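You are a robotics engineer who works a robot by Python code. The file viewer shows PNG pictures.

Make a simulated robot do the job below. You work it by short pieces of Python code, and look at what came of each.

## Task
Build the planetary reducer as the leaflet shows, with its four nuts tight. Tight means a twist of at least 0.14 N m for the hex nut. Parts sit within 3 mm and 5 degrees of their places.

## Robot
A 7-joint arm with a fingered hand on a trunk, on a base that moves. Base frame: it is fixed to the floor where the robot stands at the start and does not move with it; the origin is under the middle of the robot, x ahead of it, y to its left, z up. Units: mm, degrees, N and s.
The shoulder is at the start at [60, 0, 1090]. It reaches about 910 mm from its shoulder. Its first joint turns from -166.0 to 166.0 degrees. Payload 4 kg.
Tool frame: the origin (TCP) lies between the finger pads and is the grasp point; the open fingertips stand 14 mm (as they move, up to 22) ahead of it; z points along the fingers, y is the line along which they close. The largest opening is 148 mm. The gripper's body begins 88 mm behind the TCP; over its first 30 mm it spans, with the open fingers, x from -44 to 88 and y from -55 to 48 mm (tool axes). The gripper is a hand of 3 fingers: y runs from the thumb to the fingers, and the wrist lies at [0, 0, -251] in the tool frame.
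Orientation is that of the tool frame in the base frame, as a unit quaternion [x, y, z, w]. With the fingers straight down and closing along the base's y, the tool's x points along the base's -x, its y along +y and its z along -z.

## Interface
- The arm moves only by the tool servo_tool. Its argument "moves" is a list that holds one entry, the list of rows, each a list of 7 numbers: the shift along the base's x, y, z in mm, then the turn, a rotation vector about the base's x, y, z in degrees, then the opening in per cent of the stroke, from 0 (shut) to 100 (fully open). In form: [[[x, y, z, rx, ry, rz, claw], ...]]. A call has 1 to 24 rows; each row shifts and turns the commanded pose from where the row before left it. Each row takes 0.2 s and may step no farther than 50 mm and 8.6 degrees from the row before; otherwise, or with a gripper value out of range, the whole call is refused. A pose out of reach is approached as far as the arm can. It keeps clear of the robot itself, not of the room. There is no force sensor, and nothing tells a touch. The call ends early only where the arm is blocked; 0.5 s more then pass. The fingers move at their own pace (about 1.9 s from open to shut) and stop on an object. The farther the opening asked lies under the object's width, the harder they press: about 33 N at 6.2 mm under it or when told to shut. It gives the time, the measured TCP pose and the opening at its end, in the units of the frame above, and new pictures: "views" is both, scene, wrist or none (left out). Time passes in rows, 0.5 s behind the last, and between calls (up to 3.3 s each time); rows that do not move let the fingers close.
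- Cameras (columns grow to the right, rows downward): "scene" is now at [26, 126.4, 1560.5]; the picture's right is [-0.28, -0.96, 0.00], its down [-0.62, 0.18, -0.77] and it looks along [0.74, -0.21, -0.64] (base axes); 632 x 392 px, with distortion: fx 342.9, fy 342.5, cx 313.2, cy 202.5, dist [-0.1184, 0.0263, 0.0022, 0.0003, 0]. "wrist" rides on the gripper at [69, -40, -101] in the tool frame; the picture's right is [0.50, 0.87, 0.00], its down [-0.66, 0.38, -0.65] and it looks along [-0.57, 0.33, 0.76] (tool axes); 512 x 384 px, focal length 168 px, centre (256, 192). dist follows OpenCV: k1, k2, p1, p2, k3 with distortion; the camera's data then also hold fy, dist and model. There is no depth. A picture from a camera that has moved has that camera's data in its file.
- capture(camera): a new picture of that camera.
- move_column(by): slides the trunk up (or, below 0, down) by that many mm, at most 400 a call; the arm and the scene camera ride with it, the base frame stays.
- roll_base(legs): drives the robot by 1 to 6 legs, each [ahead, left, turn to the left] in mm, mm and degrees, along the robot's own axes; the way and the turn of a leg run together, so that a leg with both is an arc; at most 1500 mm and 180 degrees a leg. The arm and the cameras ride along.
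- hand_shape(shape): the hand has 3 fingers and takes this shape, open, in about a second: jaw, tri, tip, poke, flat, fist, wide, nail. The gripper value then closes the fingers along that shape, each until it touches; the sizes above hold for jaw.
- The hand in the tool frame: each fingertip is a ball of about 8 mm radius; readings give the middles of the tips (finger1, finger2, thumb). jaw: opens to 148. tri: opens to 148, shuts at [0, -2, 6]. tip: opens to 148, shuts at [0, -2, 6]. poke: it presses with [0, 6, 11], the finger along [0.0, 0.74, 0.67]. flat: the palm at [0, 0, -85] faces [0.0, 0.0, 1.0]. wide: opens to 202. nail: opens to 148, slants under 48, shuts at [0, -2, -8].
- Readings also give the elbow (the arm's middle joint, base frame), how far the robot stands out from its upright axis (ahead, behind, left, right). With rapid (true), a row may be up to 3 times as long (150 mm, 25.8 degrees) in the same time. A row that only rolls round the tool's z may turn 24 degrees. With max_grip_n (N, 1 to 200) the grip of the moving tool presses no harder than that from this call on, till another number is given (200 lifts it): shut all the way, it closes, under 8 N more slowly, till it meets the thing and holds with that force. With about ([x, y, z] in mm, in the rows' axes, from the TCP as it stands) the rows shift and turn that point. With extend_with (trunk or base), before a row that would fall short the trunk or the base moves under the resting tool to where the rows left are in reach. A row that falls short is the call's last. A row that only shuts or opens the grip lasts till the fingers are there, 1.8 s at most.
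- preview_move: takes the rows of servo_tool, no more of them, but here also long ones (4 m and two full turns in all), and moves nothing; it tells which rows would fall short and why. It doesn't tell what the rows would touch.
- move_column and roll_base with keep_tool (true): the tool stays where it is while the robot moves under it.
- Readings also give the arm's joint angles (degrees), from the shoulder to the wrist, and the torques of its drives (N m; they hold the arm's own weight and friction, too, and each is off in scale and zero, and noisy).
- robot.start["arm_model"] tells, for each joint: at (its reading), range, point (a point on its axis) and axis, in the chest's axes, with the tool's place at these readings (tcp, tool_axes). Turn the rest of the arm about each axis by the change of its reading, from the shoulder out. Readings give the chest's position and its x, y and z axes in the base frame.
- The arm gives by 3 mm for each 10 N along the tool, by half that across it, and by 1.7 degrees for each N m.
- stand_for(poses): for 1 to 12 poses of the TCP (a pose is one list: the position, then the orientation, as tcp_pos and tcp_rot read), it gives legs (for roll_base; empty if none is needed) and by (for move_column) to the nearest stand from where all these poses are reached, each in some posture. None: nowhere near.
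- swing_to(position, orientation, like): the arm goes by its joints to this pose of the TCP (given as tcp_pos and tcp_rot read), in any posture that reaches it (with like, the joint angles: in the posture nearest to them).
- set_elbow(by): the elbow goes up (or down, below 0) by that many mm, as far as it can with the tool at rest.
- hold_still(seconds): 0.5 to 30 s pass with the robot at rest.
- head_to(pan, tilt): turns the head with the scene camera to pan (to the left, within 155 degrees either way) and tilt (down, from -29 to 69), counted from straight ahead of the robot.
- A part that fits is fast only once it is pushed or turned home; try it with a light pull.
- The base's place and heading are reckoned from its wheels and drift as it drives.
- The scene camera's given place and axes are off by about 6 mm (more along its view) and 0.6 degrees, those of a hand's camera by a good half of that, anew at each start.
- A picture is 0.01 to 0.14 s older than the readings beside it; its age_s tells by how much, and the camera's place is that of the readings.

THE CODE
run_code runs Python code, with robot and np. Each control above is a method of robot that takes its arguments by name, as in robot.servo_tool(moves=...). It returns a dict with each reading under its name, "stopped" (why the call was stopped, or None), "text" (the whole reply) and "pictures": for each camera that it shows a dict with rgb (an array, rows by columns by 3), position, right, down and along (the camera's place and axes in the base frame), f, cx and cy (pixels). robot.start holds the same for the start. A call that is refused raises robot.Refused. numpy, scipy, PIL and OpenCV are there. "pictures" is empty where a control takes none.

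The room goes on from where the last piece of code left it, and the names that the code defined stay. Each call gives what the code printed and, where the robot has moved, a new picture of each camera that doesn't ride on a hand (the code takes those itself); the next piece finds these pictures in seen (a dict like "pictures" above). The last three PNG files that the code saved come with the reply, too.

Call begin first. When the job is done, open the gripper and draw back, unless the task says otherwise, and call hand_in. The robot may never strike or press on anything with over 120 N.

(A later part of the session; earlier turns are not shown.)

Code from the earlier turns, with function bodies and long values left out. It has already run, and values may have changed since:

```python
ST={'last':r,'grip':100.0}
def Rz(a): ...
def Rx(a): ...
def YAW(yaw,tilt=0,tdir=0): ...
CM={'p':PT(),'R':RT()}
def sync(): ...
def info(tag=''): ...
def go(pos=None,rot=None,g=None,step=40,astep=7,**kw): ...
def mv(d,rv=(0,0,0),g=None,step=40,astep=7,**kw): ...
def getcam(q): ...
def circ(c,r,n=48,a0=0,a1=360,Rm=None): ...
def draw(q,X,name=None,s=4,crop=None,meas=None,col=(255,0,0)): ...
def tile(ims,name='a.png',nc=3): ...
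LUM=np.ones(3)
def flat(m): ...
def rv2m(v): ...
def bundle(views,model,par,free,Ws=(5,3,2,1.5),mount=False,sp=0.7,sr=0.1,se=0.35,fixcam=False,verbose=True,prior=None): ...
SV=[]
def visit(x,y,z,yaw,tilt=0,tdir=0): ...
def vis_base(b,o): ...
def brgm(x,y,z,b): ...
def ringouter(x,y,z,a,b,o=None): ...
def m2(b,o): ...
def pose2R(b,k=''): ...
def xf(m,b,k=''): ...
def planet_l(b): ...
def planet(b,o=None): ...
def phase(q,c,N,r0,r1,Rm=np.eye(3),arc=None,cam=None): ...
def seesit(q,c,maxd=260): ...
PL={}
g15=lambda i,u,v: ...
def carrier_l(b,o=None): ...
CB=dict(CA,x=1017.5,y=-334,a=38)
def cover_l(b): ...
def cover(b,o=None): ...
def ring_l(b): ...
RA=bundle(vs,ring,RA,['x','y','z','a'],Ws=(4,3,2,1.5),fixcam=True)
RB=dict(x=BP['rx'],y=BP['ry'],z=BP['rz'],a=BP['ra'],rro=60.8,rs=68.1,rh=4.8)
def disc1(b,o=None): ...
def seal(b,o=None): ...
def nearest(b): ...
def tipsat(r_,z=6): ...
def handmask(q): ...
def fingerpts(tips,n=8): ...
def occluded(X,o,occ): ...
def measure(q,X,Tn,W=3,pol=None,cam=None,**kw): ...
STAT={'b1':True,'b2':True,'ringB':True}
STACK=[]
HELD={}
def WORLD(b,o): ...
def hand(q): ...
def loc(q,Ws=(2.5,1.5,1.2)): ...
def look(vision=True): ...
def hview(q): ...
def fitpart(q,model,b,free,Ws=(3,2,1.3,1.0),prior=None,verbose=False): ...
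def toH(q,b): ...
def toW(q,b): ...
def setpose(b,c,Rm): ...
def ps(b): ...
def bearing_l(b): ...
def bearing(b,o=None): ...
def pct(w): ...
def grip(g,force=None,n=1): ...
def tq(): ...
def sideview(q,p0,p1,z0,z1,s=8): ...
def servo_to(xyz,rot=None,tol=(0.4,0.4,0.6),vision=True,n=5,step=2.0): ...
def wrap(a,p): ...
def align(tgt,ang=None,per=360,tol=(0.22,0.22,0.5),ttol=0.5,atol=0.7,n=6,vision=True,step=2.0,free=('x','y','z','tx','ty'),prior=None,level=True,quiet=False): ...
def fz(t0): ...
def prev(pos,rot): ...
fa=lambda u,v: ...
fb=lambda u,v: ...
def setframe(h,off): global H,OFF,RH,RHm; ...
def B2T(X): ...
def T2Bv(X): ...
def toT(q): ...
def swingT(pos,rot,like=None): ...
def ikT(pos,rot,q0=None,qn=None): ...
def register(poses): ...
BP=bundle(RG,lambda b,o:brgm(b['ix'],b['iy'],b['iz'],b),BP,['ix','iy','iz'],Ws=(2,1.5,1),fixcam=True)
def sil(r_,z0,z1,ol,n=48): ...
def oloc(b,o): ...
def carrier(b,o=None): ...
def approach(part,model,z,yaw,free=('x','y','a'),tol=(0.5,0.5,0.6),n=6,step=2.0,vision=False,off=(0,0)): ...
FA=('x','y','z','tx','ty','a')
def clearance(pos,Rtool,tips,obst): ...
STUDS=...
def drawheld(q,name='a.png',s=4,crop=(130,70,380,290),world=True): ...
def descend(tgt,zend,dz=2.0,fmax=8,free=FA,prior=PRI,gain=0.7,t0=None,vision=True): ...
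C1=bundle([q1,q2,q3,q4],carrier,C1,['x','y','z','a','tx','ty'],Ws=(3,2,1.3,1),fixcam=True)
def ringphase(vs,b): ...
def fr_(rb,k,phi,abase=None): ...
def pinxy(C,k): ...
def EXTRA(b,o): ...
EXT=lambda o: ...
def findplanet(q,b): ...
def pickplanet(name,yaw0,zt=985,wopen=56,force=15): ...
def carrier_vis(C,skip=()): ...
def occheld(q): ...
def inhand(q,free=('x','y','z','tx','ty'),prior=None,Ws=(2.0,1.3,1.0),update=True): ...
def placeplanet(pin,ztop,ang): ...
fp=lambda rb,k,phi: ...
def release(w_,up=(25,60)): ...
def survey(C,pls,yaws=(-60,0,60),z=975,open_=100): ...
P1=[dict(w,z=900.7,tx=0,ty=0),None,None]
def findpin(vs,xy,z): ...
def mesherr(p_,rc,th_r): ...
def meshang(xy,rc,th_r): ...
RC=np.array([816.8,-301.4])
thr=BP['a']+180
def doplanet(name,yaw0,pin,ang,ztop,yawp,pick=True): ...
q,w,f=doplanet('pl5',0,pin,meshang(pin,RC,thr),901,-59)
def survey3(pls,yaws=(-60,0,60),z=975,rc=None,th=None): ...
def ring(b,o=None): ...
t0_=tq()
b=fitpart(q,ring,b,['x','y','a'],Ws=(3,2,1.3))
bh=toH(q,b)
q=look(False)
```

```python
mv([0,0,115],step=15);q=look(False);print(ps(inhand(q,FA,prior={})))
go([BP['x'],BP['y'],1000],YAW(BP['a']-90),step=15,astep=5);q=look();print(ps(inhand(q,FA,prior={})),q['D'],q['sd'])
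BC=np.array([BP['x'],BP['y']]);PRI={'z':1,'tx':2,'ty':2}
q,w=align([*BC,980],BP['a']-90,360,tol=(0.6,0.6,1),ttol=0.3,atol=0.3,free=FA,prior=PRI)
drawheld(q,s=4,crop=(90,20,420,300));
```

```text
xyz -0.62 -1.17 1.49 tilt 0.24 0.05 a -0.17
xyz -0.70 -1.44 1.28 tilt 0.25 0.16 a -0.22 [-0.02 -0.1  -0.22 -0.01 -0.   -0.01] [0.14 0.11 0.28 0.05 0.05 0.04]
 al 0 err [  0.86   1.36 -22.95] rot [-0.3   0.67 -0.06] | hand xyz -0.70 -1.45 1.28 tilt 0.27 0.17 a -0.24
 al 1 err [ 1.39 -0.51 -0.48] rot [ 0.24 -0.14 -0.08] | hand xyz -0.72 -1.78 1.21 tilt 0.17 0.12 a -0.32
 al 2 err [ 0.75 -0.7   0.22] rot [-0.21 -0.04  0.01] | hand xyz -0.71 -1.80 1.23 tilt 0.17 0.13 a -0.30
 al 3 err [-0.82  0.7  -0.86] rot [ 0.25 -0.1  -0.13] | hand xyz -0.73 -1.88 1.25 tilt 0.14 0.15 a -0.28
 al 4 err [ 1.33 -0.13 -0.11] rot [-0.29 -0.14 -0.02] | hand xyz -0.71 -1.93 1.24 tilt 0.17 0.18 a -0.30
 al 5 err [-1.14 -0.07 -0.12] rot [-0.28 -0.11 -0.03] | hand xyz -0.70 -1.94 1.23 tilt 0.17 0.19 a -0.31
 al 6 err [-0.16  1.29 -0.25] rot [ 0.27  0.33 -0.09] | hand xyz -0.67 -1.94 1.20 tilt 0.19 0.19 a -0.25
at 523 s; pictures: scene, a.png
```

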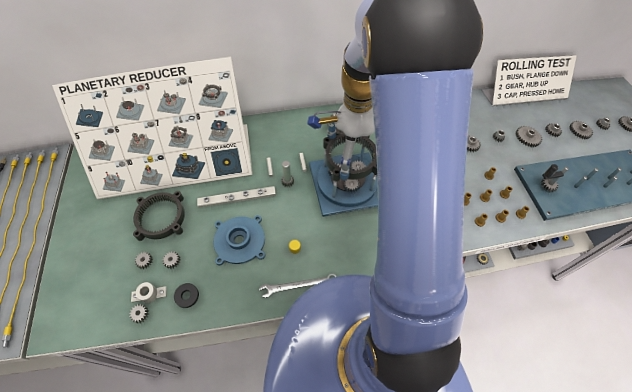

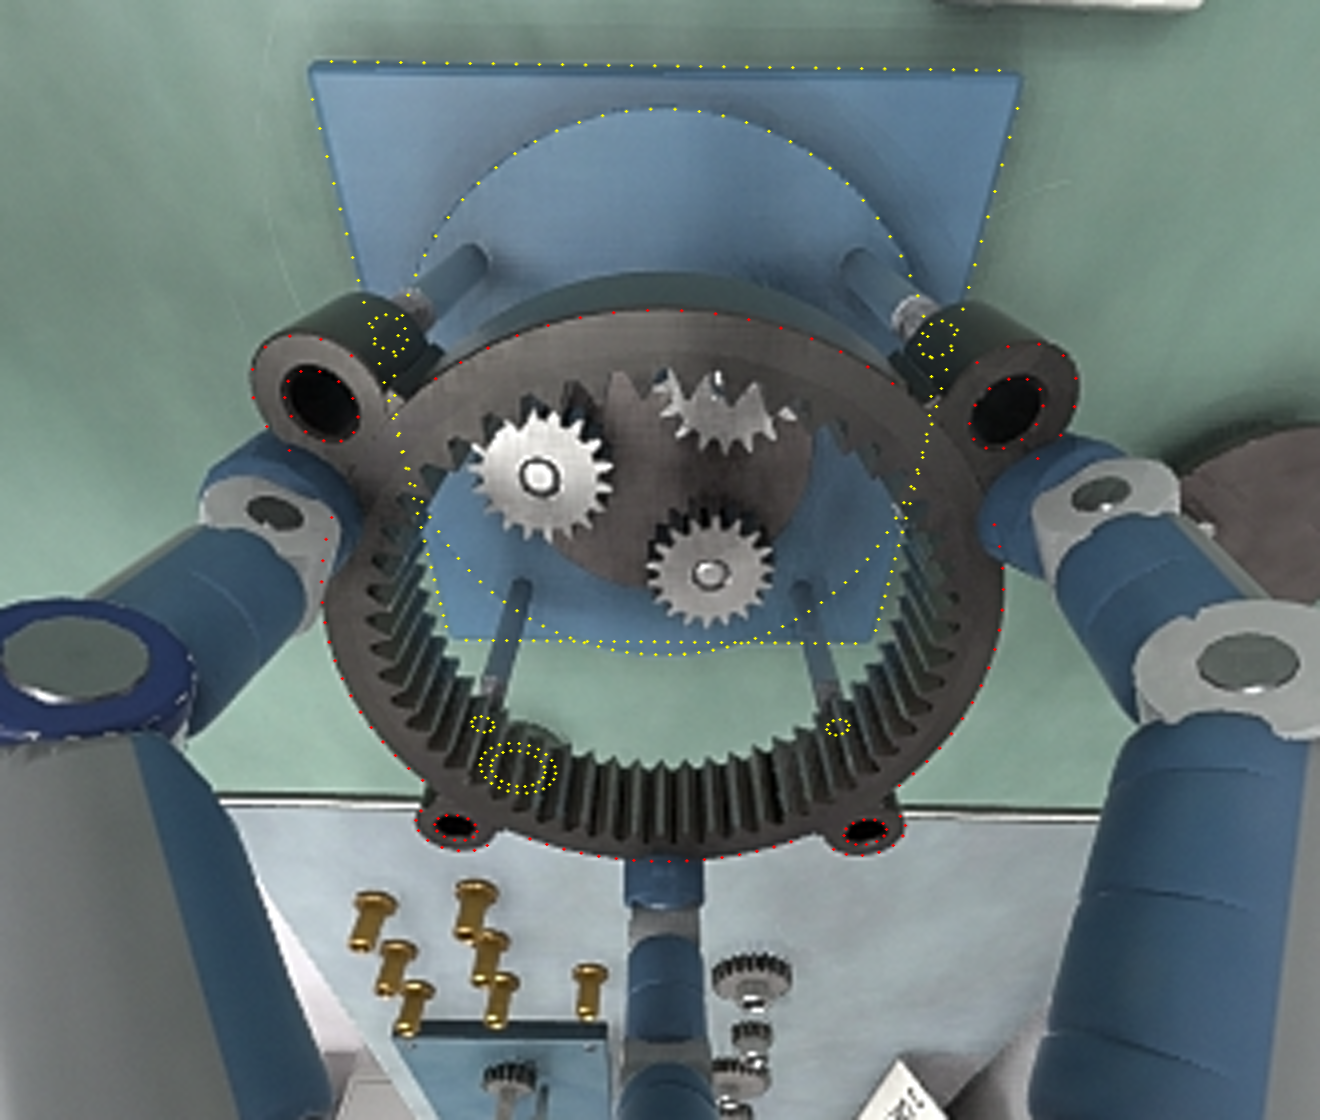

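```python
def align(tgt,ang=None,per=360,tol=(0.22,0.22,0.5),ttol=0.5,atol=0.7,n=6,vision=True,step=2.0,free=('x','y','z','tx','ty'),prior=None,level=True,quiet=False):
    for i in range(n+1):
        q=look(vision);bh=inhand(q,free,prior);w=toW(q,bh)
        e=np.array(tgt)-[w['x'],w['y'],w['z']]
        rv=np.array([-w['tx']*level,-w['ty']*level,0 if ang is None else wrap(ang-w['a'],per)])
        ok=(np.abs(e)<tol).all() and np.hypot(*rv[:2])<ttol and abs(rv[2])<atol
        if not quiet or ok or i==n: print(' al',i,'err',e.round(2),'rot',rv.round(2),'| hand',ps(bh))
        if ok or i==n: break
        if np.hypot(*rv[:2])<ttol*0.8: rv[:2]=0
        if abs(rv[2])<atol*0.6: rv[2]=0
        e=np.where(np.abs(e)<2,0.7*e,e);rv=np.where(np.abs(rv)<0.8,0.7*rv,rv)
        off=np.array([w['x'],w['y'],w['z']])-CM['p']
        mv(e+off-rv2m(rv)@off,rv,step=step if np.linalg.norm(e)<25 else 8,astep=3)
    return q,w
q,w=align([*BC,973],BP['a']-90,360,tol=(0.5,0.5,0.8),ttol=0.5,atol=0.3,free=FA,prior=PRI)
t0_=tq()
q,w,f=descend(BC,960,dz=4,fmax=6,prior=PRI,t0=t0_,gain=0.5)
drawheld(q,s=4,crop=(90,20,420,300));
```

```text
al 0 err [-0.15  1.3  -7.26] rot [ 0.27  0.33 -0.09] | hand xyz -0.67 -1.94 1.20 tilt 0.20 0.19 a -0.25
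 al 1 err [-0.14 -0.63  1.35] rot [ 0.17 -0.26 -0.12] | hand xyz -0.84 -1.96 1.18 tilt 0.13 0.23 a -0.17
 al 2 err [ 0.41 -0.82  0.46] rot [ 0.12 -0.24 -0.21] | hand xyz -0.85 -1.94 1.20 tilt 0.11 0.26 a -0.20
 al 3 err [ 0.35  1.11 -0.36] rot [ 0.17 -0.31 -0.24] | hand xyz -0.87 -1.89 1.21 tilt 0.04 0.22 a -0.16
 al 4 err [ 0.1  -0.09  0.61] rot [ 0.2  -0.26  0.31] | hand xyz -0.86 -1.95 1.21 tilt 0.07 0.23 a -0.18
 al 5 err [-0.57 -0.08 -0.43] rot [ 0.17 -0.36  0.44] | hand xyz -0.89 -2.05 1.25 tilt 0.03 0.25 a -0.25
 al 6 err [0.84 0.74 0.58] rot [ 0.13 -0.28 -0.06] | hand xyz -0.85 -2.03 1.23 tilt 0.02 0.27 a -0.25
   xyz 817.15 -300.38 969.99 tilt -0.17 0.25 a -88.41 | hand z 1.24 F [-0.3  0.1  0.5]
   xyz 816.64 -301.07 964.86 tilt -0.04 0.40 a -88.43 | hand z 1.23 F [1.2 0.6 0.1]
   xyz 816.92 -300.75 960.41 tilt 0.06 0.43 a -88.37 | hand z 1.17 F [ 0.7  0.2 -0.8]
   xyz 816.94 -300.77 960.38 tilt 0.05 0.43 a -88.32 | hand z 1.16 F [0.3 0.1 0.7]
   xyz 817.15 -301.14 959.81 tilt 0.05 0.30 a -88.47 | hand z 1.14 F [0.3 0.1 0.6]
at 534 s; pictures: scene, a.png
```

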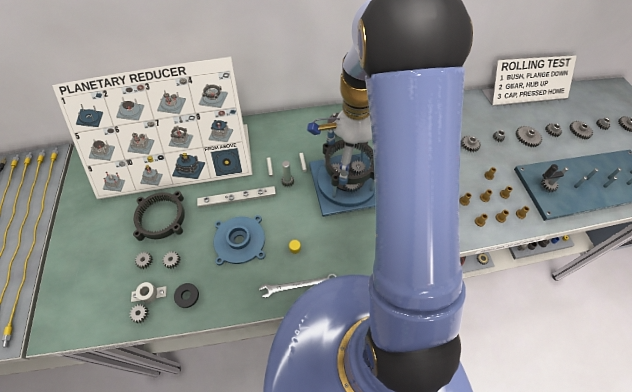

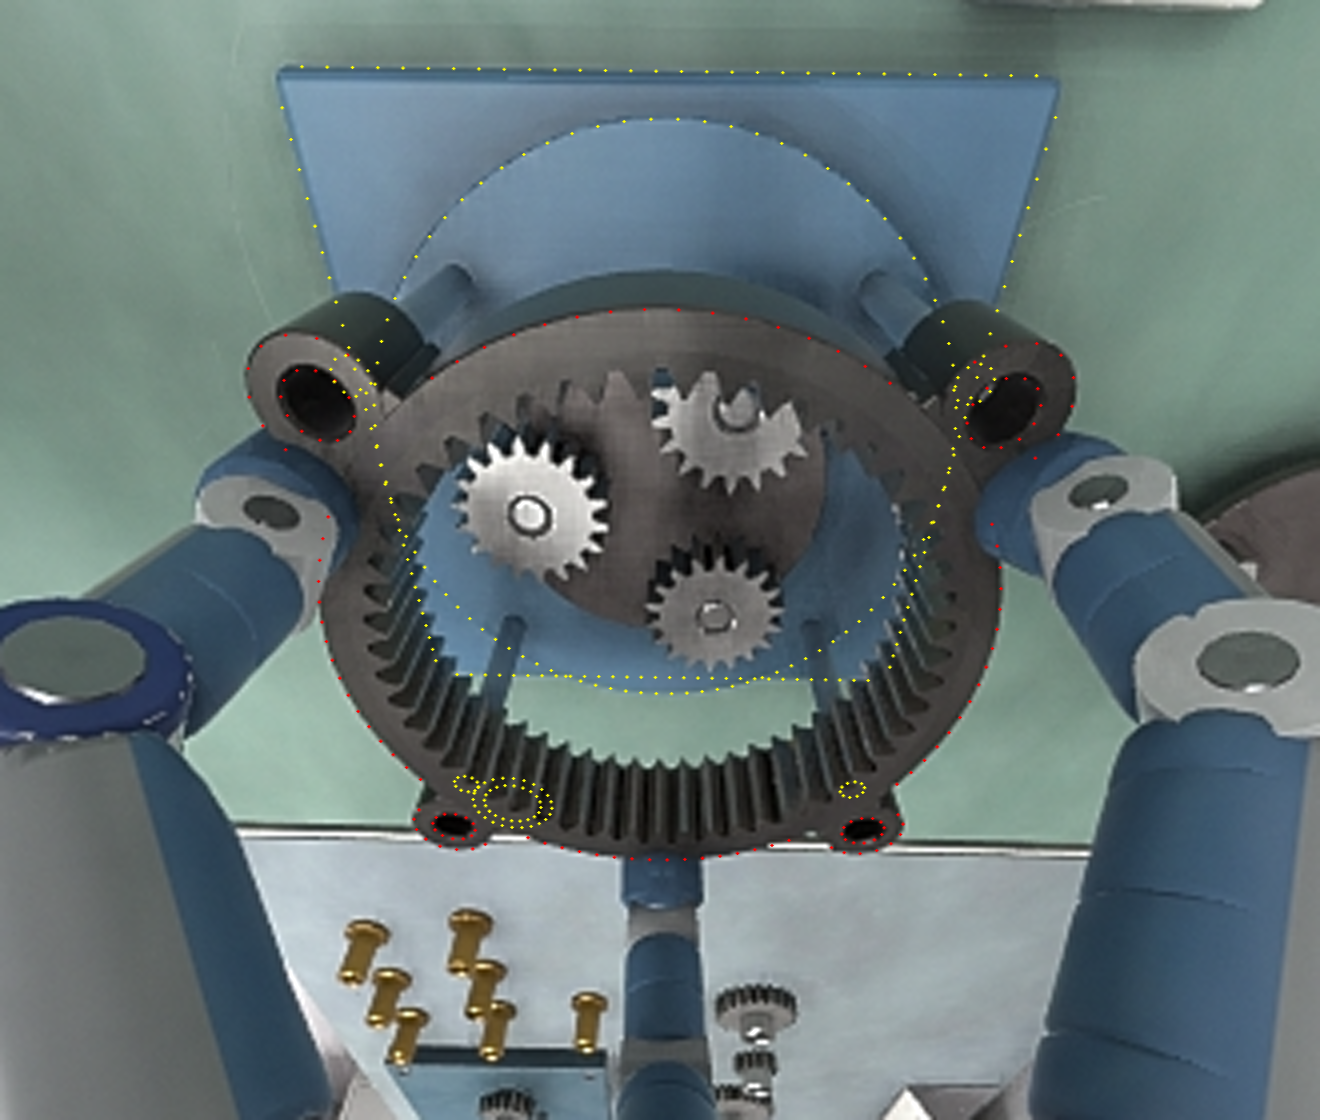

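```python
q,w,f=descend(BC,928,dz=11,fmax=6,prior=PRI,t0=t0_,gain=0.5)
if f[2]<6: q,w,f=descend(BC,915,dz=3.5,fmax=6,prior=PRI,t0=t0_,gain=0.5)
drawheld(q,s=4,crop=(90,20,420,300));
```

```text
xyz 816.77 -300.85 948.36 tilt 0.01 0.36 a -88.39 | hand z 1.17 F [ 2.  -0.3  0.5]
   xyz 816.82 -301.58 937.72 tilt 0.21 0.24 a -88.52 | hand z 1.15 F [ 5.  -0.   0.1]
   xyz 817.27 -301.54 927.15 tilt 0.10 0.34 a -88.58 | hand z 1.03 F [ 3.7  0.1 -1.4]
   xyz 816.78 -301.53 923.18 tilt 0.25 0.17 a -88.55 | hand z 0.98 F [ 4.5 -0.1 -0.4]
   xyz 816.71 -301.15 919.36 tilt 0.06 0.36 a -88.43 | hand z 0.92 F [ 4.  -0.   0.5]
   xyz 816.81 -301.21 915.51 tilt -0.08 0.26 a -88.44 | hand z 0.84 F [ 6.   0.1 -0.5]
   xyz 816.76 -301.05 914.55 tilt -0.08 0.37 a -88.39 | hand z 0.84 F [ 3.8 -0.2  0.4]
at 553 s; pictures: scene, a.png
```

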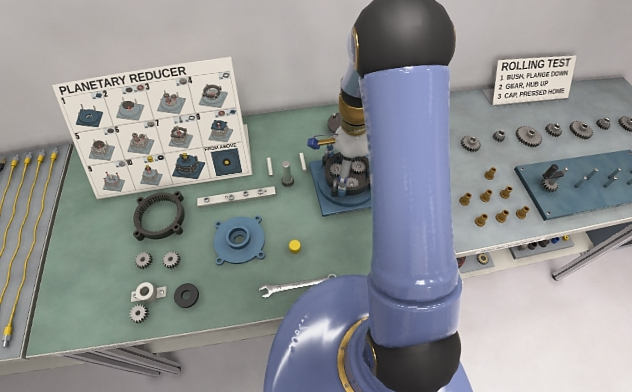

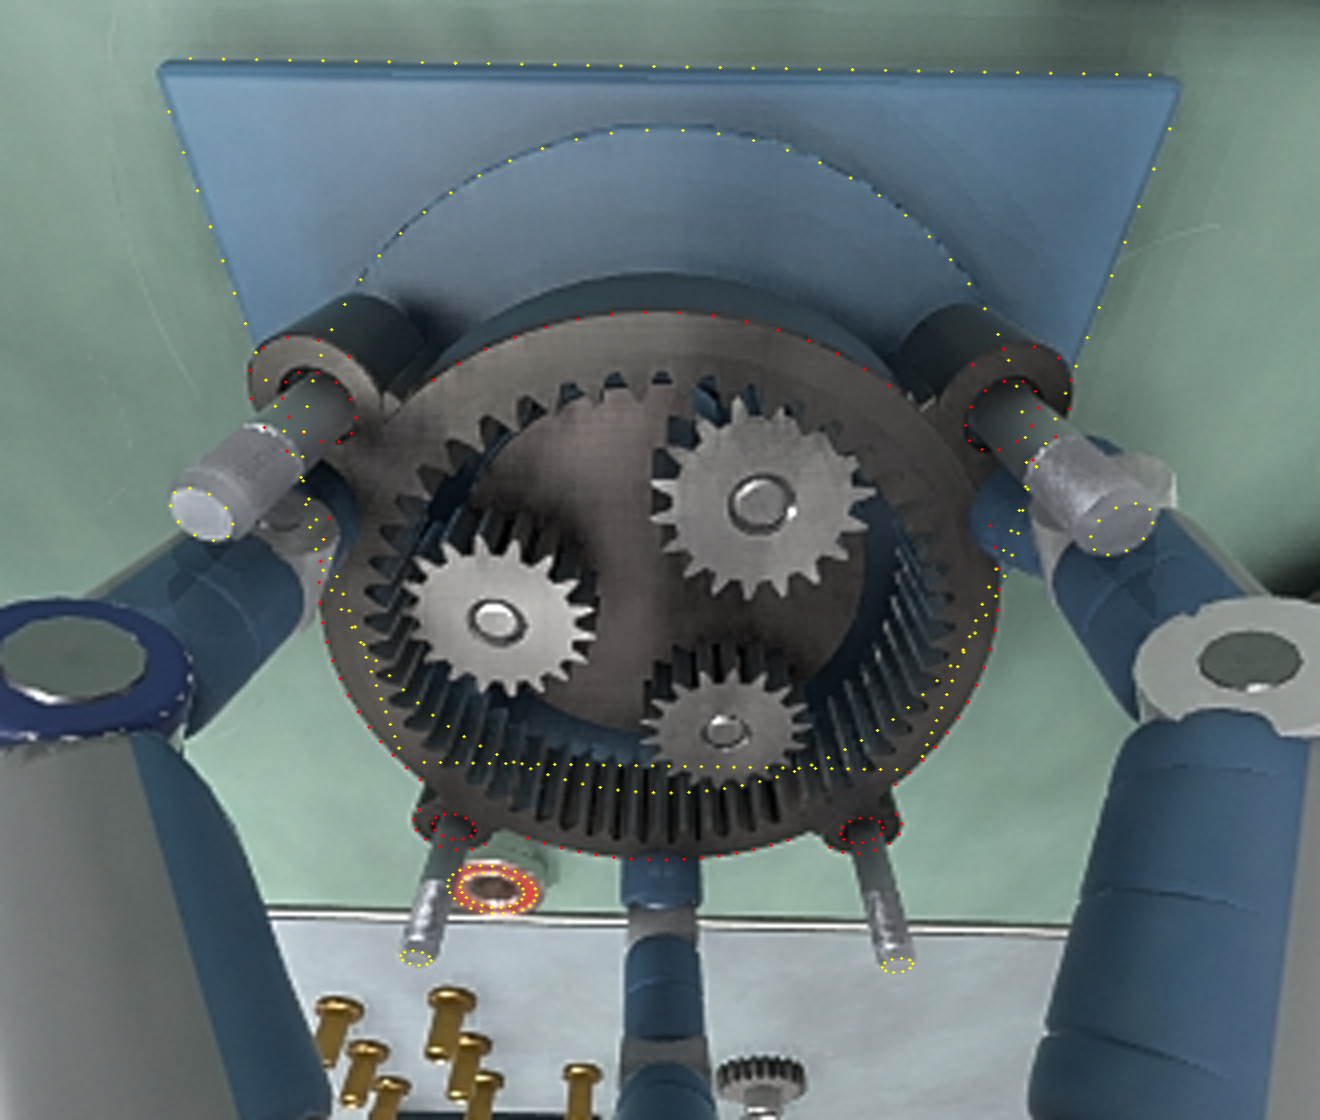

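```python
q,w,f=descend(BC,902.6,dz=6,fmax=5,prior=PRI,t0=t0_,gain=0.5)
R1=dict(w,tx=0,ty=0)
q1=release(136,up=(40,35));STACK[:]=[(*BC,61,879,903)]+[(s_[0],s_[1],9.3,879,903) for s_ in STUDS]
vs=survey3(P1,rc=BC,th=R1['a'],z=980)
R1=bundle(vs,ring,R1,['x','y','z','a','tx','ty'],Ws=(2,1.5,1),fixcam=True)
print([round(mesherr(p_,[R1['x'],R1['y']],R1['a']),2) for p_ in P1])
```

```text
xyz 816.71 -301.47 911.42 tilt 0.00 0.28 a -88.45 | hand z 0.72 F [5.7 0.7 0.2]
   xyz 816.71 -301.52 903.53 tilt -0.08 0.21 a -88.38 | hand z 0.59 F [ 7.4 -0.2 -0. ]
   xyz 816.91 -301.41 903.74 tilt 0.12 0.21 a -88.60 | hand z 0.64 F [3.4 0.2 0.5]
   xyz 816.76 -301.36 903.55 tilt 0.04 -0.09 a -88.50 | hand z 0.76 F [ 4.6 -2.9  4.8]
   xyz 816.87 -301.44 903.55 tilt -0.03 0.01 a -88.54 | hand z 0.77 F [ 3.4 -1.9  8.1]
grip 133.7 [[66.5, 37.9, 6.0], [-65.2, 38.0, 5.9], [-0.3, -76.4, 6.3]]
 planet 0 xyz 833.42 -272.90 901.53 tilt 0.00 0.00 a 9.80 mesh err 0.04
 planet 1 xyz 783.65 -300.40 901.42 tilt 0.00 0.00 a -7.48 mesh err 0.05
 planet 2 xyz 832.44 -329.99 901.51 tilt 0.00 0.00 a 9.92 mesh err -0.15
x=816.83(0.06) y=-301.37(0.06) z=903.47(0.13) a=-88.75(0.07) tx=-0.03(0.16) ty=0.33(0.16) | n,med [129.     0.24]
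[np.float64(0.04), np.float64(0.05), np.float64(-0.06)]
at 572 s; pictures: scene, a.png
```

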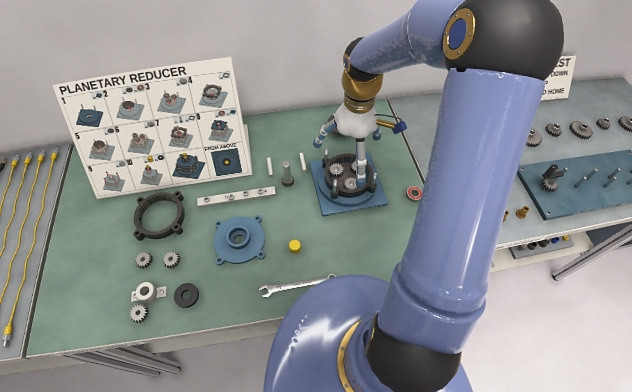

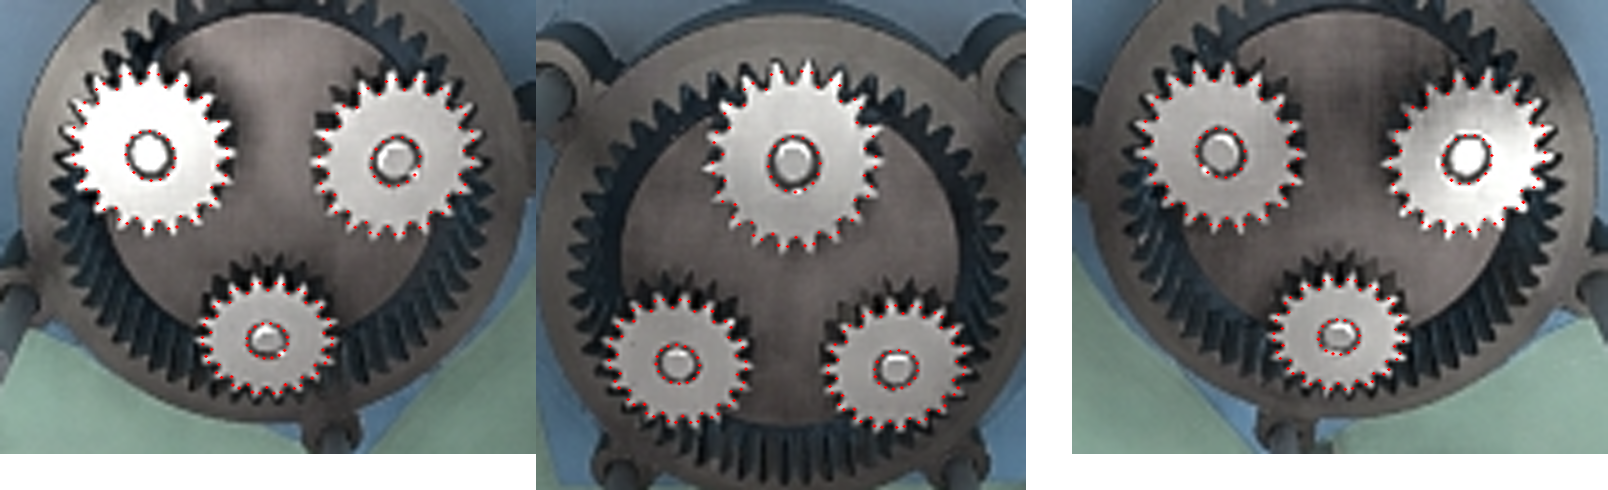

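```python
def sunphase(pls):
    c=np.mean([[p_['x'],p_['y']] for p_ in pls],0);o=[]
    for p_ in pls:
        phi=np.degrees(np.arctan2(p_['y']-c[1],p_['x']-c[0]));o.append((phi+24*(0.5-(p_['a']-phi)/20))%24)
    return c,np.round(o,1),np.degrees(np.angle(np.exp(1j*np.radians(np.array(o)*15)).sum()))/15
SC,o_,ths=sunphase(P1);print(SC,o_,ths)
def EXT(o): return [e for e in ring(R1) if e[3]!='hole']
STACK[:]=[(*BC,59.5,879,903)]+[(s_[0],s_[1],8,879,903) for s_ in STUDS]+[(s_[0],s_[1],4.5,903,945) for s_ in STUDS]
R1.update(tx=0,ty=0)
yB=CB['a']-55.4
sync();go([900,-320,1000],YAW(yB),g=pct(108));go([CB['x']-10,CB['y'],970]);go([CB['x'],CB['y'],920],step=15);info()
q,b=approach(CB,carrier,890,yB,tol=(1,1,2))
grip(pct(100),200,2)
q,b=approach(CB,carrier,874,lambda b:b['a']-55.4)
grip(0,6,3);grip(0,20,2)
q=look(False);b=fitpart(q,carrier,b,['x','y','a']);bh=toH(q,b);print(ps(bh));bh['pol']=0*LUM
print(ps(fitpart(hview(q),carrier,bh,list(FA))))
HELD.update(b=bh,cyl=[(44,-5,0)],model=carrier)
mv([0,0,16],step=4);q=look(False);print(ps(inhand(q,FA,prior={})))
drawheld(q,s=4,crop=(120,70,390,290),world=False);
```

```text
[ 816.5 -301.1] [10.1  6.3  9.6] 8.728964276075617
 t 576.8 cmd [1018.3 -333.4  920. ] err [ 1.4 -1.6 -1.4] rot err [ 0.3  -0.17 -0.04] w 105.1 J [8.7, 73.5, 6.6, 31.2, -6.2, 75.4, -47.2] cz 1154.8
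 approach 1 err [-0.59 -0.05 -0.73] [0.23 0.08 0.25] xyz 1018.34 -333.78 871.20 tilt 0.00 0.00 a 37.17
grip 97.8 [[48.9, 29.2, 5.1], [-48.6, 29.4, 6.1], [0.1, -57.6, 6.1]]
 approach 2 err [-0.1  -0.41  0.16] [ 0.06 -0.46 -0.04] xyz 1018.04 -332.34 871.20 tilt 0.00 0.00 a 37.61
grip 82.7 [[42.2, 23.7, 6.1], [-43.7, 25.2, 5.9], [-0.4, -49.7, 6.4]]
grip 80.5 [[41.8, 23.4, 6.4], [-42.7, 25.0, 5.9], [0.0, -49.3, 4.5]]
xyz -0.32 -0.50 -2.16 tilt 0.16 -0.38 a 55.39
xyz 0.43 -0.69 -3.08 tilt 0.32 -0.70 a 55.44
xyz 0.43 -0.44 -3.18 tilt -0.08 -0.32 a 55.41
at 586 s; pictures: scene, a.png
```

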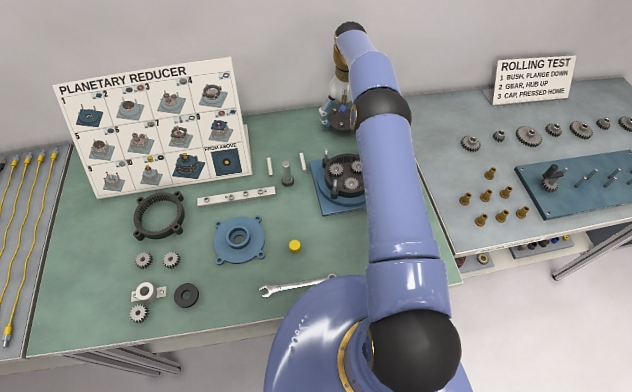

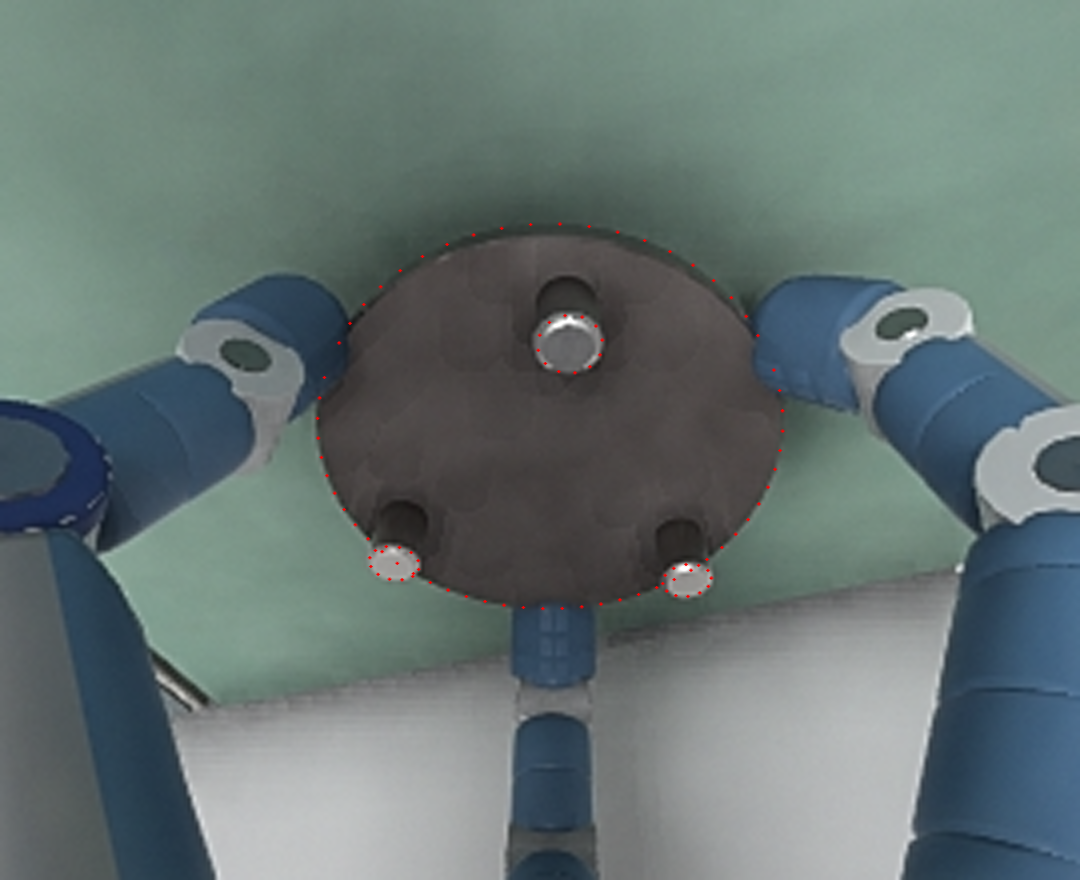

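```python
PRI={'z':0.5,'tx':1.5,'ty':1.5}
mv([-20,0,90],step=16);go([930,-320,1000],YAW(-8),step=25,astep=5);go([*SC,1000],YAW(1.5),step=25,astep=5)
q=look();print(ps(inhand(q,FA,prior={})),q['D'])
for z in (962,942):
    q,w=align([*SC,z],56.7,120,tol=(0.7,0.7,1.5),free=FA,prior=PRI,quiet=True)
q,w=align([*SC,926],56.7,120,tol=(0.4,0.4,0.8),free=FA,prior=PRI,n=8,quiet=True)
t0_=tq()
q,w,f=descend(SC,916,dz=3,fmax=4,prior=PRI,t0=t0_,gain=0.5)
drawheld(q,s=4,crop=(120,50,390,290));
```

```text
xyz 0.86 -1.04 -3.47 tilt -0.03 -0.42 a 54.69 [ 0.32 -0.01 -0.02  0.01 -0.   -0.04]
 al 3 err [-0.64 -0.47  0.22] rot [0.04 0.22 0.04] | hand xyz 0.78 -1.17 -3.41 tilt 0.29 -0.16 a 55.32
 al 2 err [ 0.33  0.04 -0.02] rot [0.29 0.3  0.51] | hand xyz 0.64 -1.19 -3.43 tilt 0.01 -0.27 a 54.90
 al 6 err [-0.21 -0.27 -0.11] rot [0.16 0.01 0.37] | hand xyz 0.45 -1.26 -3.35 tilt 0.07 -0.27 a 55.33
   xyz 816.63 -299.83 923.07 tilt 0.11 -0.02 a 55.87 | hand z -3.26 F [-0.4  0.6 -0.8]
   xyz 816.10 -300.64 922.95 tilt -0.17 -0.04 a 55.85 | hand z -2.93 F [-0.8 -1.2  4.6]
at 602 s; pictures: scene, a.png
```

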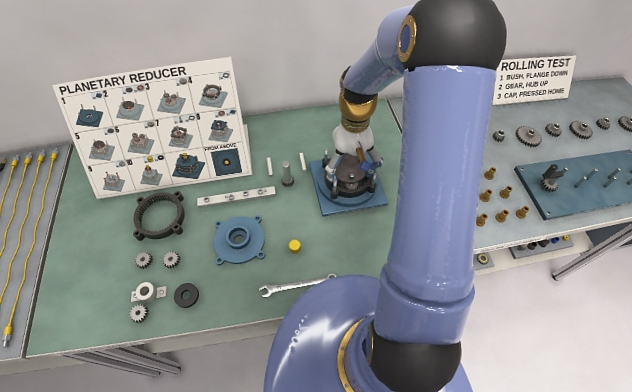

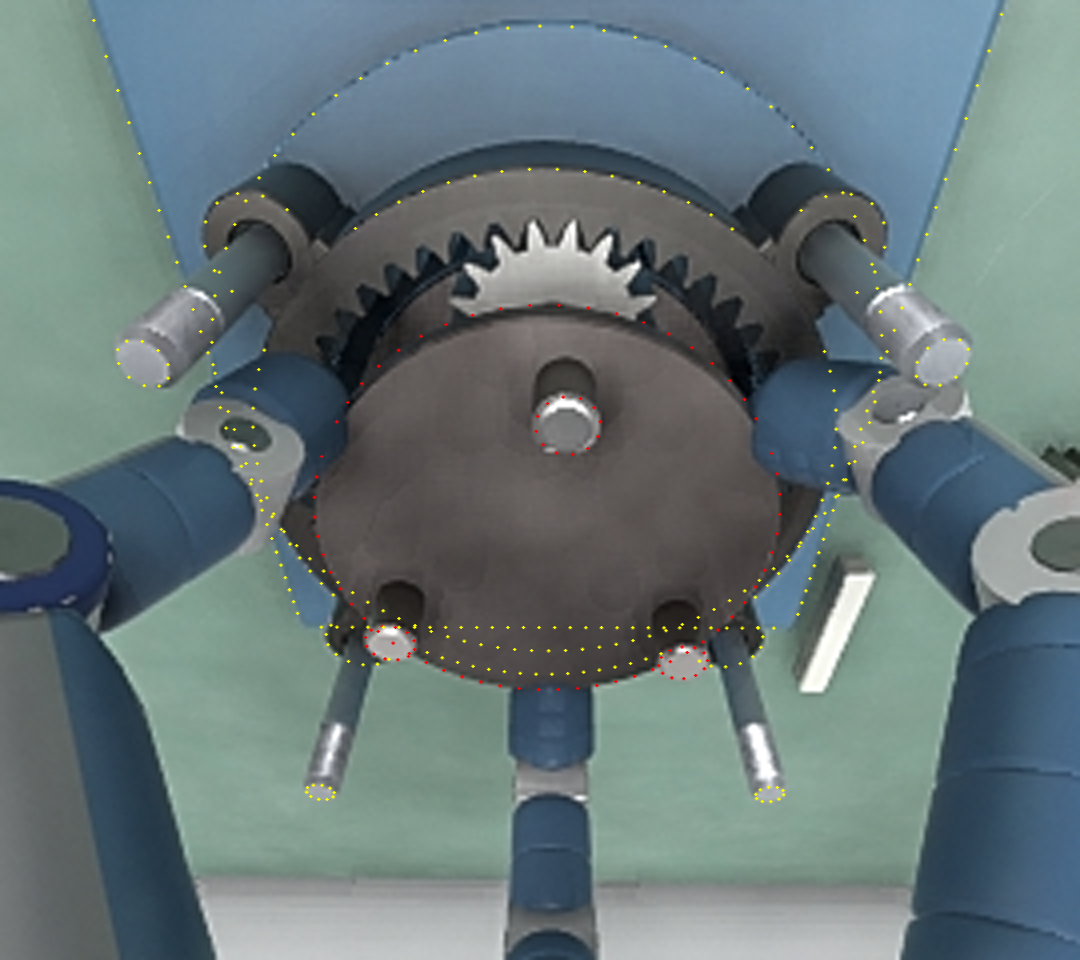

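```python
print([(y_,round(float(clearance(CM['p'],YAW(y_),tipsat(52),STUDS).min()),1)) for y_ in range(-8,12,2)])
def trymesh(c,a_,zfree,zend,per=120,t0=None,free=FA,prior=PRI):
    mv([0,0,4.5],step=1)
    q,w=align([*c,zfree],a_,per,tol=(0.45,0.45,0.8),free=free,prior=prior,n=5,quiet=True)
    q,w,f=descend(c,zend,dz=2.5,fmax=3.5,prior=prior,t0=t0,gain=0.5,free=free)
    return q,w,f
q,w,f=trymesh(SC,60.5,925,917,t0=t0_)
```

```text
[(-8, -4.1), (-6, -2.9), (-4, -1.5), (-2, 0.1), (0, 1.9), (2, 3.4), (4, 1.5), (6, -0.5), (8, -2.3), (10, -4.0)]
 al 1 err [0.28 0.16 0.46] rot [ 0.12 -0.35 -0.09] | hand xyz 0.38 -0.97 -3.13 tilt 0.14 0.03 a 55.43
   xyz 815.75 -300.60 921.35 tilt 0.10 0.27 a 60.47 | hand z -3.22 F [-0.5 -0.4 -1. ]
   xyz 817.75 -301.22 918.72 tilt 0.06 0.26 a 60.43 | hand z -3.22 F [-1.7 -0.4 -0.2]
   xyz 817.36 -300.94 917.59 tilt 0.01 0.25 a 60.39 | hand z -3.21 F [-1.6 -0.1  0.4]
   xyz 816.66 -300.84 917.00 tilt 0.17 -0.07 a 60.31 | hand z -3.21 F [-0.  -0.6 -0.5]
at 609 s; pictures: scene
```

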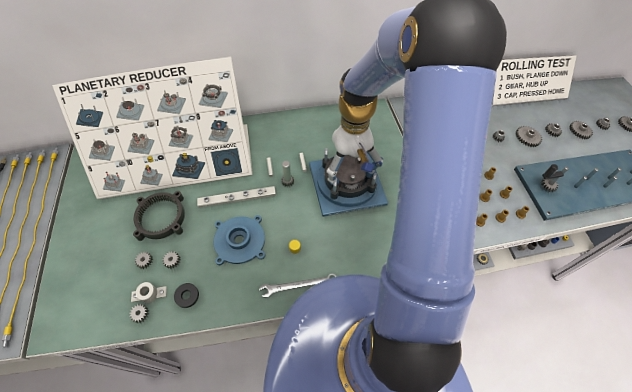

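```python
mv([0,0,-1.3],[0,0,-1.2],step=0.5);q=look();w=toW(q,inhand(q,FA,PRI));print(ps(w),fz(t0_)[:3])
C2=dict(w,z=908.8,tx=0,ty=0)
q1=release(95,up=(40,25))
vs=[]
for y_ in (-60,0,60):
    go([*BC,985],YAW(y_),g=100);vs.append(look())
C2=bundle(vs,carrier,C2,['x','y','z','a','tx','ty'],Ws=(3,2,1.3,1),fixcam=True)
for k in range(3): print(findpin(vs,pinxy(C2,k),C2['z']+13.4),pinxy(C2,k))
tile([draw(x,flat(carrier(C2,getcam(x)[0]))[0],s=5) for x in vs],'a.png',3)
```

```text
xyz 816.17 -300.70 915.94 tilt 0.03 0.21 a 59.38 [-2.02 -0.58 -0.18]
grip 94.5 [[47.8, 28.8, 5.5], [-48.3, 28.1, 6.0], [0.4, -56.2, 5.8]]
x=817.01(0.07) y=-301.23(0.06) z=908.88(0.15) a=58.64(0.18) tx=0.03(0.24) ty=0.28(0.25) | n,med [90.67  0.17]
x=834.42(0.15) y=-272.82(0.11) z=921.89(0.28) r=4.63(0.07) | n,med [30.    0.14]
[ 834.42 -272.82] [ 834.18 -273.05]
x=783.46(0.10) y=-300.38(0.09) z=921.97(0.24) r=4.00(0.06) | n,med [30.    0.17]
[ 783.46 -300.38] [ 784.02 -300.44]
x=833.08(0.15) y=-330.35(0.10) z=921.79(0.27) r=4.71(0.07) | n,med [29.67  0.14]
[ 833.08 -330.35] [ 832.83 -330.19]
at 622 s; pictures: scene, a.png
```

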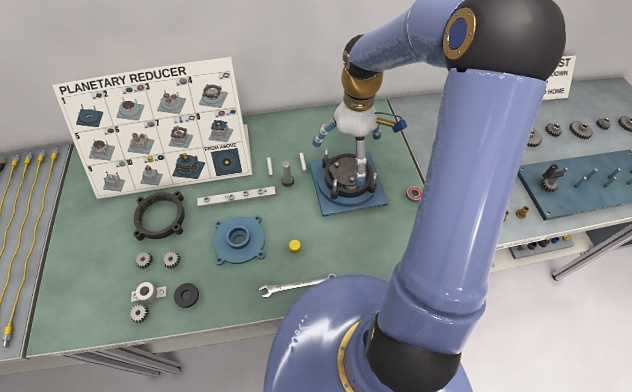

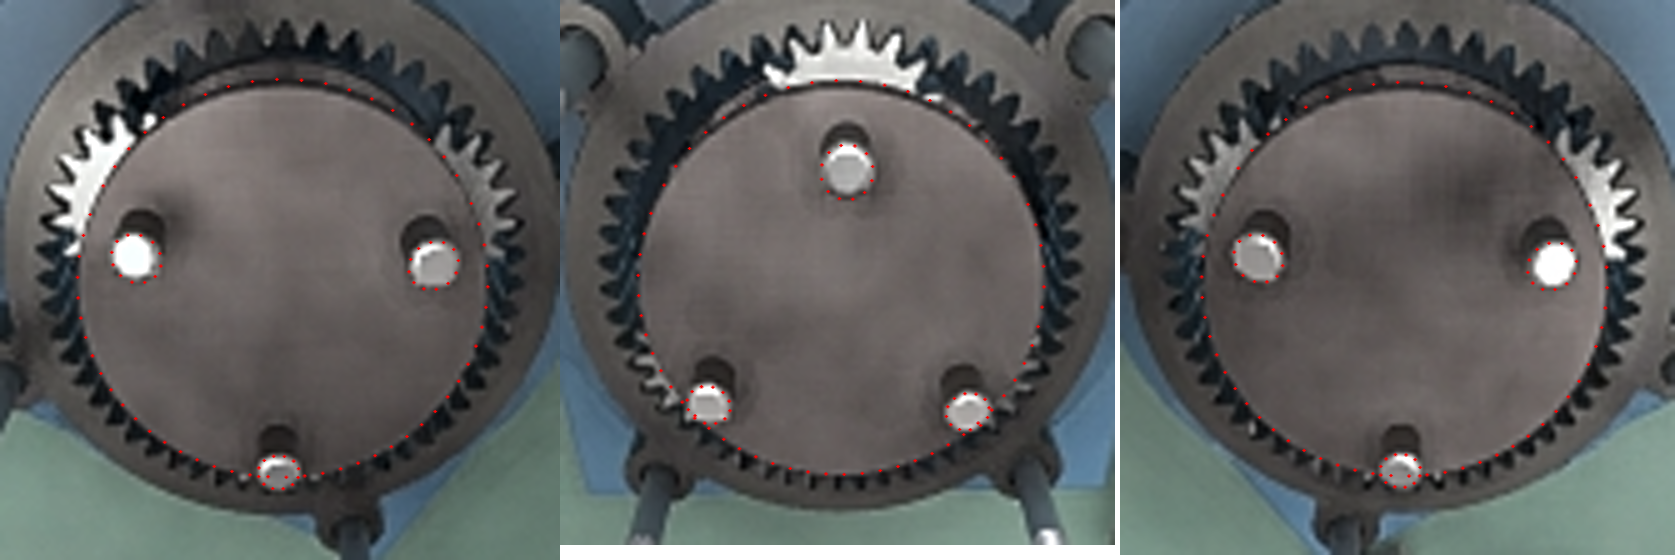

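```python
PIN2=[np.array(v_) for v_ in ([834.3,-272.9],[783.7,-300.4],[833.0,-330.3])]
RC2=np.array([817.0,-301.2])
for kk in (0,3):
  for k in range(3):
    others=[(*PIN2[j],20,909,923.5) for j in range(3) if j!=k]
    a_=meshang(PIN2[k],RC2,BP['a']+90*kk);ys=[y_ for y_ in (a_+10)%20+np.arange(-80,41,20)]
    print(kk,k,[(round(y_),round(float(min(clearance([*PIN2[k],925.5+dz],YAW(y_),tipsat(r_),STUDS+others).min() for r_ in(27,31) for dz in (0,7,14,25))),1)) for y_ in ys])
STACK.append((*BC,44,903,909))
sync();go([780,-100,1020],YAW(0));go([770,175,1000]);go([790,182,925],YAW(-30),g=pct(136),step=20);q1=look(False)
go([790,182,925],YAW(30));q2=look(False)
RA.update(re=RB['re'],rro=RB['rro'],rh=RB['rh'],rs=RB['rs'])
for q in (q1,q2):
    b=fitpart(q,ring,RA,['x','y','a']);print(ps(b),ringphase([q],b))
RA.update(x=b['x'],y=b['y'],a=b['a'])
draw(q2,flat(ring(b))[0],'a.png',4);
```

```text
0 0 [(-63, 0.1), (-43, -3.4), (-23, -4.1), (-3, 3.2), (17, -3.5), (37, -12.5), (57, 0.1)]
0 1 [(-63, 3.1), (-43, -3.3), (-23, -4.1), (-3, -6.2), (17, -6.6), (37, -4.1), (57, 3.1)]
0 2 [(-64, 2.9), (-44, -3.4), (-24, -10.6), (-4, 2.3), (16, -3.2), (36, -4.2), (56, 2.9)]
3 0 [(-78, -9.3), (-58, 2.3), (-38, -4.4), (-18, -3.0), (2, 2.2), (22, -4.8), (42, -9.3)]
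3 1 [(-78, -3.0), (-58, 2.5), (-38, -4.3), (-18, -6.4), (2, -2.6), (22, -4.9), (42, -3.0)]
3 2 [(-79, -3.1), (-59, 2.5), (-39, -6.4), (-19, -7.3), (1, 2.7), (21, -4.2), (41, -3.1)]
[[0.12, 0.22]]
xyz 799.53 182.72 873.42 tilt 0.00 0.00 a 0.48 0.12290164148136769
[[0.07, 0.22]]
xyz 799.99 182.00 873.42 tilt 0.00 0.00 a 0.54 0.06676256150385129
at 630 s; pictures: scene, a.png
```

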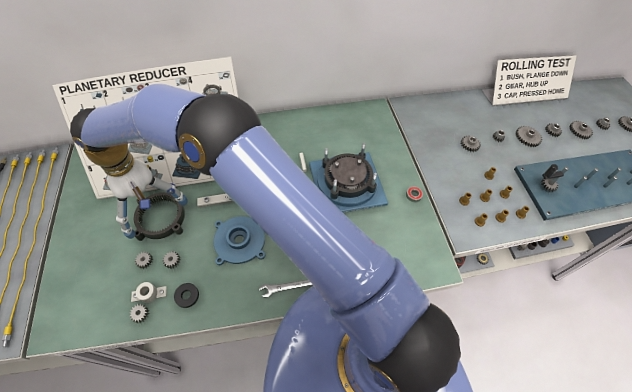

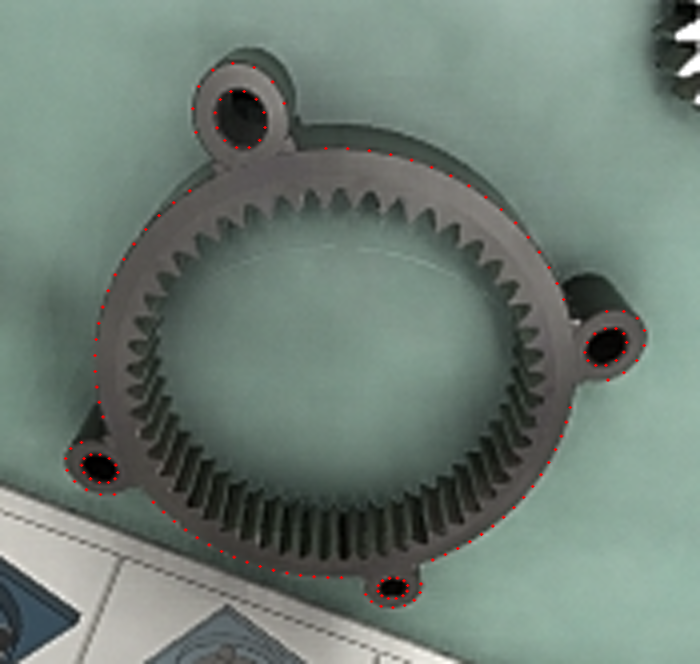

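```python
def pickplanet(name,yaw0,zt=960,wopen=53,force=15):
    b=PL[name];yf=lambda b:yaw0+wrap(b['a']+10-yaw0,20)
    sync();go([b['x'],b['y'],max(zt,CM['p'][2])],YAW(yf(b)),g=pct(wopen),step=35);go([b['x'],b['y'],905],step=20)
    q=look(False);b=findplanet(q,b)
    go([b['x'],b['y'],884],YAW(yf(b)),step=6);q=look(False);b=findplanet(q,b)
    go([b['x'],b['y'],879],YAW(yf(b)),step=3)
    q,b=approach(b,planet,865.6,yf,tol=(0.6,0.6,0.7))
    grip(0,6,2);grip(0,force,2)
    q=look(False);b=fitpart(q,planet,b,['x','y','a'],Ws=(2,1.5,1.2));bh=toH(q,b);print(ps(b),'|',ps(bh))
    HELD.update(b=bh,cyl=[(20,-14.3,0)],model=planet)
    mv([0,0,20],step=4);q=look(False);print(ps(inhand(q,FA,prior={'z':0.3},Ws=(2,1.3,1))))
    return q
thr2=BP['a']-90
P2=[None]*3
q,w,f=doplanet('pl1',-40,PIN2[1],meshang(PIN2[1],RC2,thr2),923.5,-58)
```

```text
approach 3 err [ 0.05 -0.18 -0.13] [-0.16 -0.13 -0.11] xyz 685.59 214.24 863.50 tilt 0.00 0.00 a -5.43
grip 35.4 [[21.9, 13.4, 4.4], [-22.4, 12.4, 5.6], [-0.9, -24.8, 6.3]]
grip 35.3 [[20.9, 12.0, 5.0], [-20.8, 13.5, 4.2], [0.0, -23.8, 5.1]]
xyz 686.05 214.58 863.50 tilt 0.00 0.00 a -5.09 | xyz 0.50 0.40 -2.08 tilt -0.05 -0.20 a 30.22
xyz 0.10 0.59 -2.11 tilt 0.14 -0.16 a 31.37
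 tilt seen 0.1 -0.2 z0 -2.08
 al 1 err [ 0.43 -0.21  0.75] rot [-0.06 -0.17 -0.28] | hand xyz 0.70 1.51 -2.09 tilt 0.00 0.00 a 31.18
 al 1 err [-0.3  -0.13  0.5 ] rot [-0.11 -0.19 -0.28] | hand xyz 0.66 1.43 -2.08 tilt 0.00 0.00 a 31.16
   xyz 784.68 -300.48 934.81 tilt 0.07 0.15 a -27.54 [ 1.3 -0.3 -0. ]
   xyz 784.22 -300.28 923.61 tilt 0.06 0.15 a -27.89 [ 2.6 -0.2 -0.8]
at 658 s; pictures: scene, b.png
```

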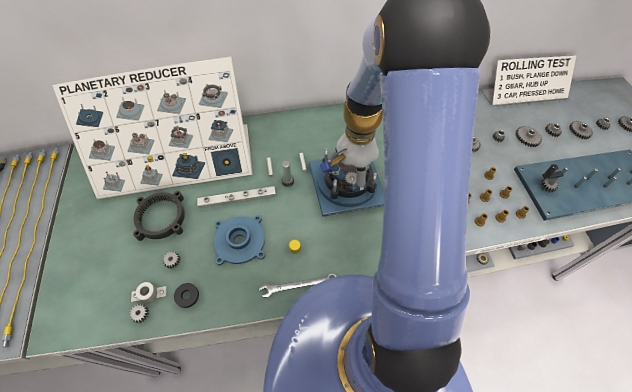

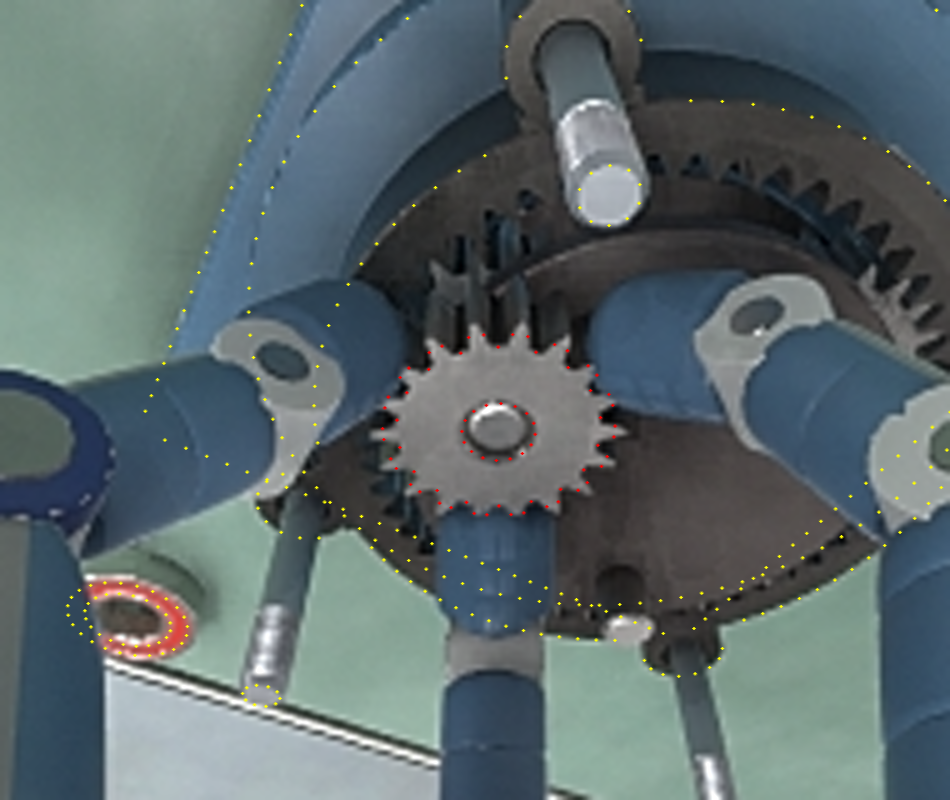

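```python
P2[1]=dict(w,z=923.5,tx=0,ty=0)
release(46,up=(25,35));STACK.append((*PIN2[1],21,909,924.5))
vs=survey3(P2,rc=RC2,th=thr2,z=985)
PIN2[0]=findpin(vs,PIN2[0],922);PIN2[2]=findpin(vs,PIN2[2],922)
sync();go([760,-150,1010],YAW(0))
q,w,f=doplanet('pl2',-20,PIN2[2],meshang(PIN2[2],RC2,thr2),923.5,-58)
```

```text
grip 45.6 [[25.5, 16.0, 5.8], [-26.0, 15.7, 6.6], [0.6, -31.2, 5.4]]
 planet 1 xyz 783.80 -300.18 923.58 tilt 0.00 0.00 a -8.40 mesh err -0.04
x=834.54(0.16) y=-272.84(0.10) z=921.95(0.28) r=4.63(0.07) | n,med [30.    0.15]
x=832.55(0.16) y=-330.34(0.12) z=922.29(0.30) r=4.65(0.08) | n,med [30.    0.13]
 approach 6 err [ 1.26  0.01 -1.42] [ 0.07 -0.03  0.37] xyz 675.60 147.64 863.50 tilt 0.00 0.00 a -9.42
grip 36.0 [[21.4, 12.7, 6.2], [-23.6, 13.2, 4.7], [-0.2, -24.0, 4.7]]
grip 34.8 [[20.2, 13.1, 5.5], [-21.6, 12.7, 4.9], [0.7, -23.2, 5.8]]
xyz 675.12 148.11 863.50 tilt 0.00 0.00 a -9.38 | xyz 0.49 0.74 -3.26 tilt 0.12 -0.02 a 10.41
xyz 0.43 0.47 -3.27 tilt 0.86 -0.47 a 10.58
 tilt seen 0.9 -0.5 z0 -3.26
 al 3 err [ 0.17  0.33 -0.17] rot [ 0.01 -0.02 -0.05] | hand xyz -0.05 -0.37 -3.26 tilt 0.00 0.00 a 9.76
 al 6 err [ 0.32 -0.19  0.56] rot [ 0.07  0.02 -0.16] | hand xyz -0.01 -0.11 -3.26 tilt 0.00 0.00 a 10.41
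   xyz 832.46 -330.89 933.27 tilt -0.03 -0.03 a -46.78 [0.6 0.8 0.4]
   xyz 832.93 -330.90 924.14 tilt -0.05 0.05 a -47.32 [-0.5  0.2  0.5]
at 704 s; pictures: scene, a.png, b.png
```

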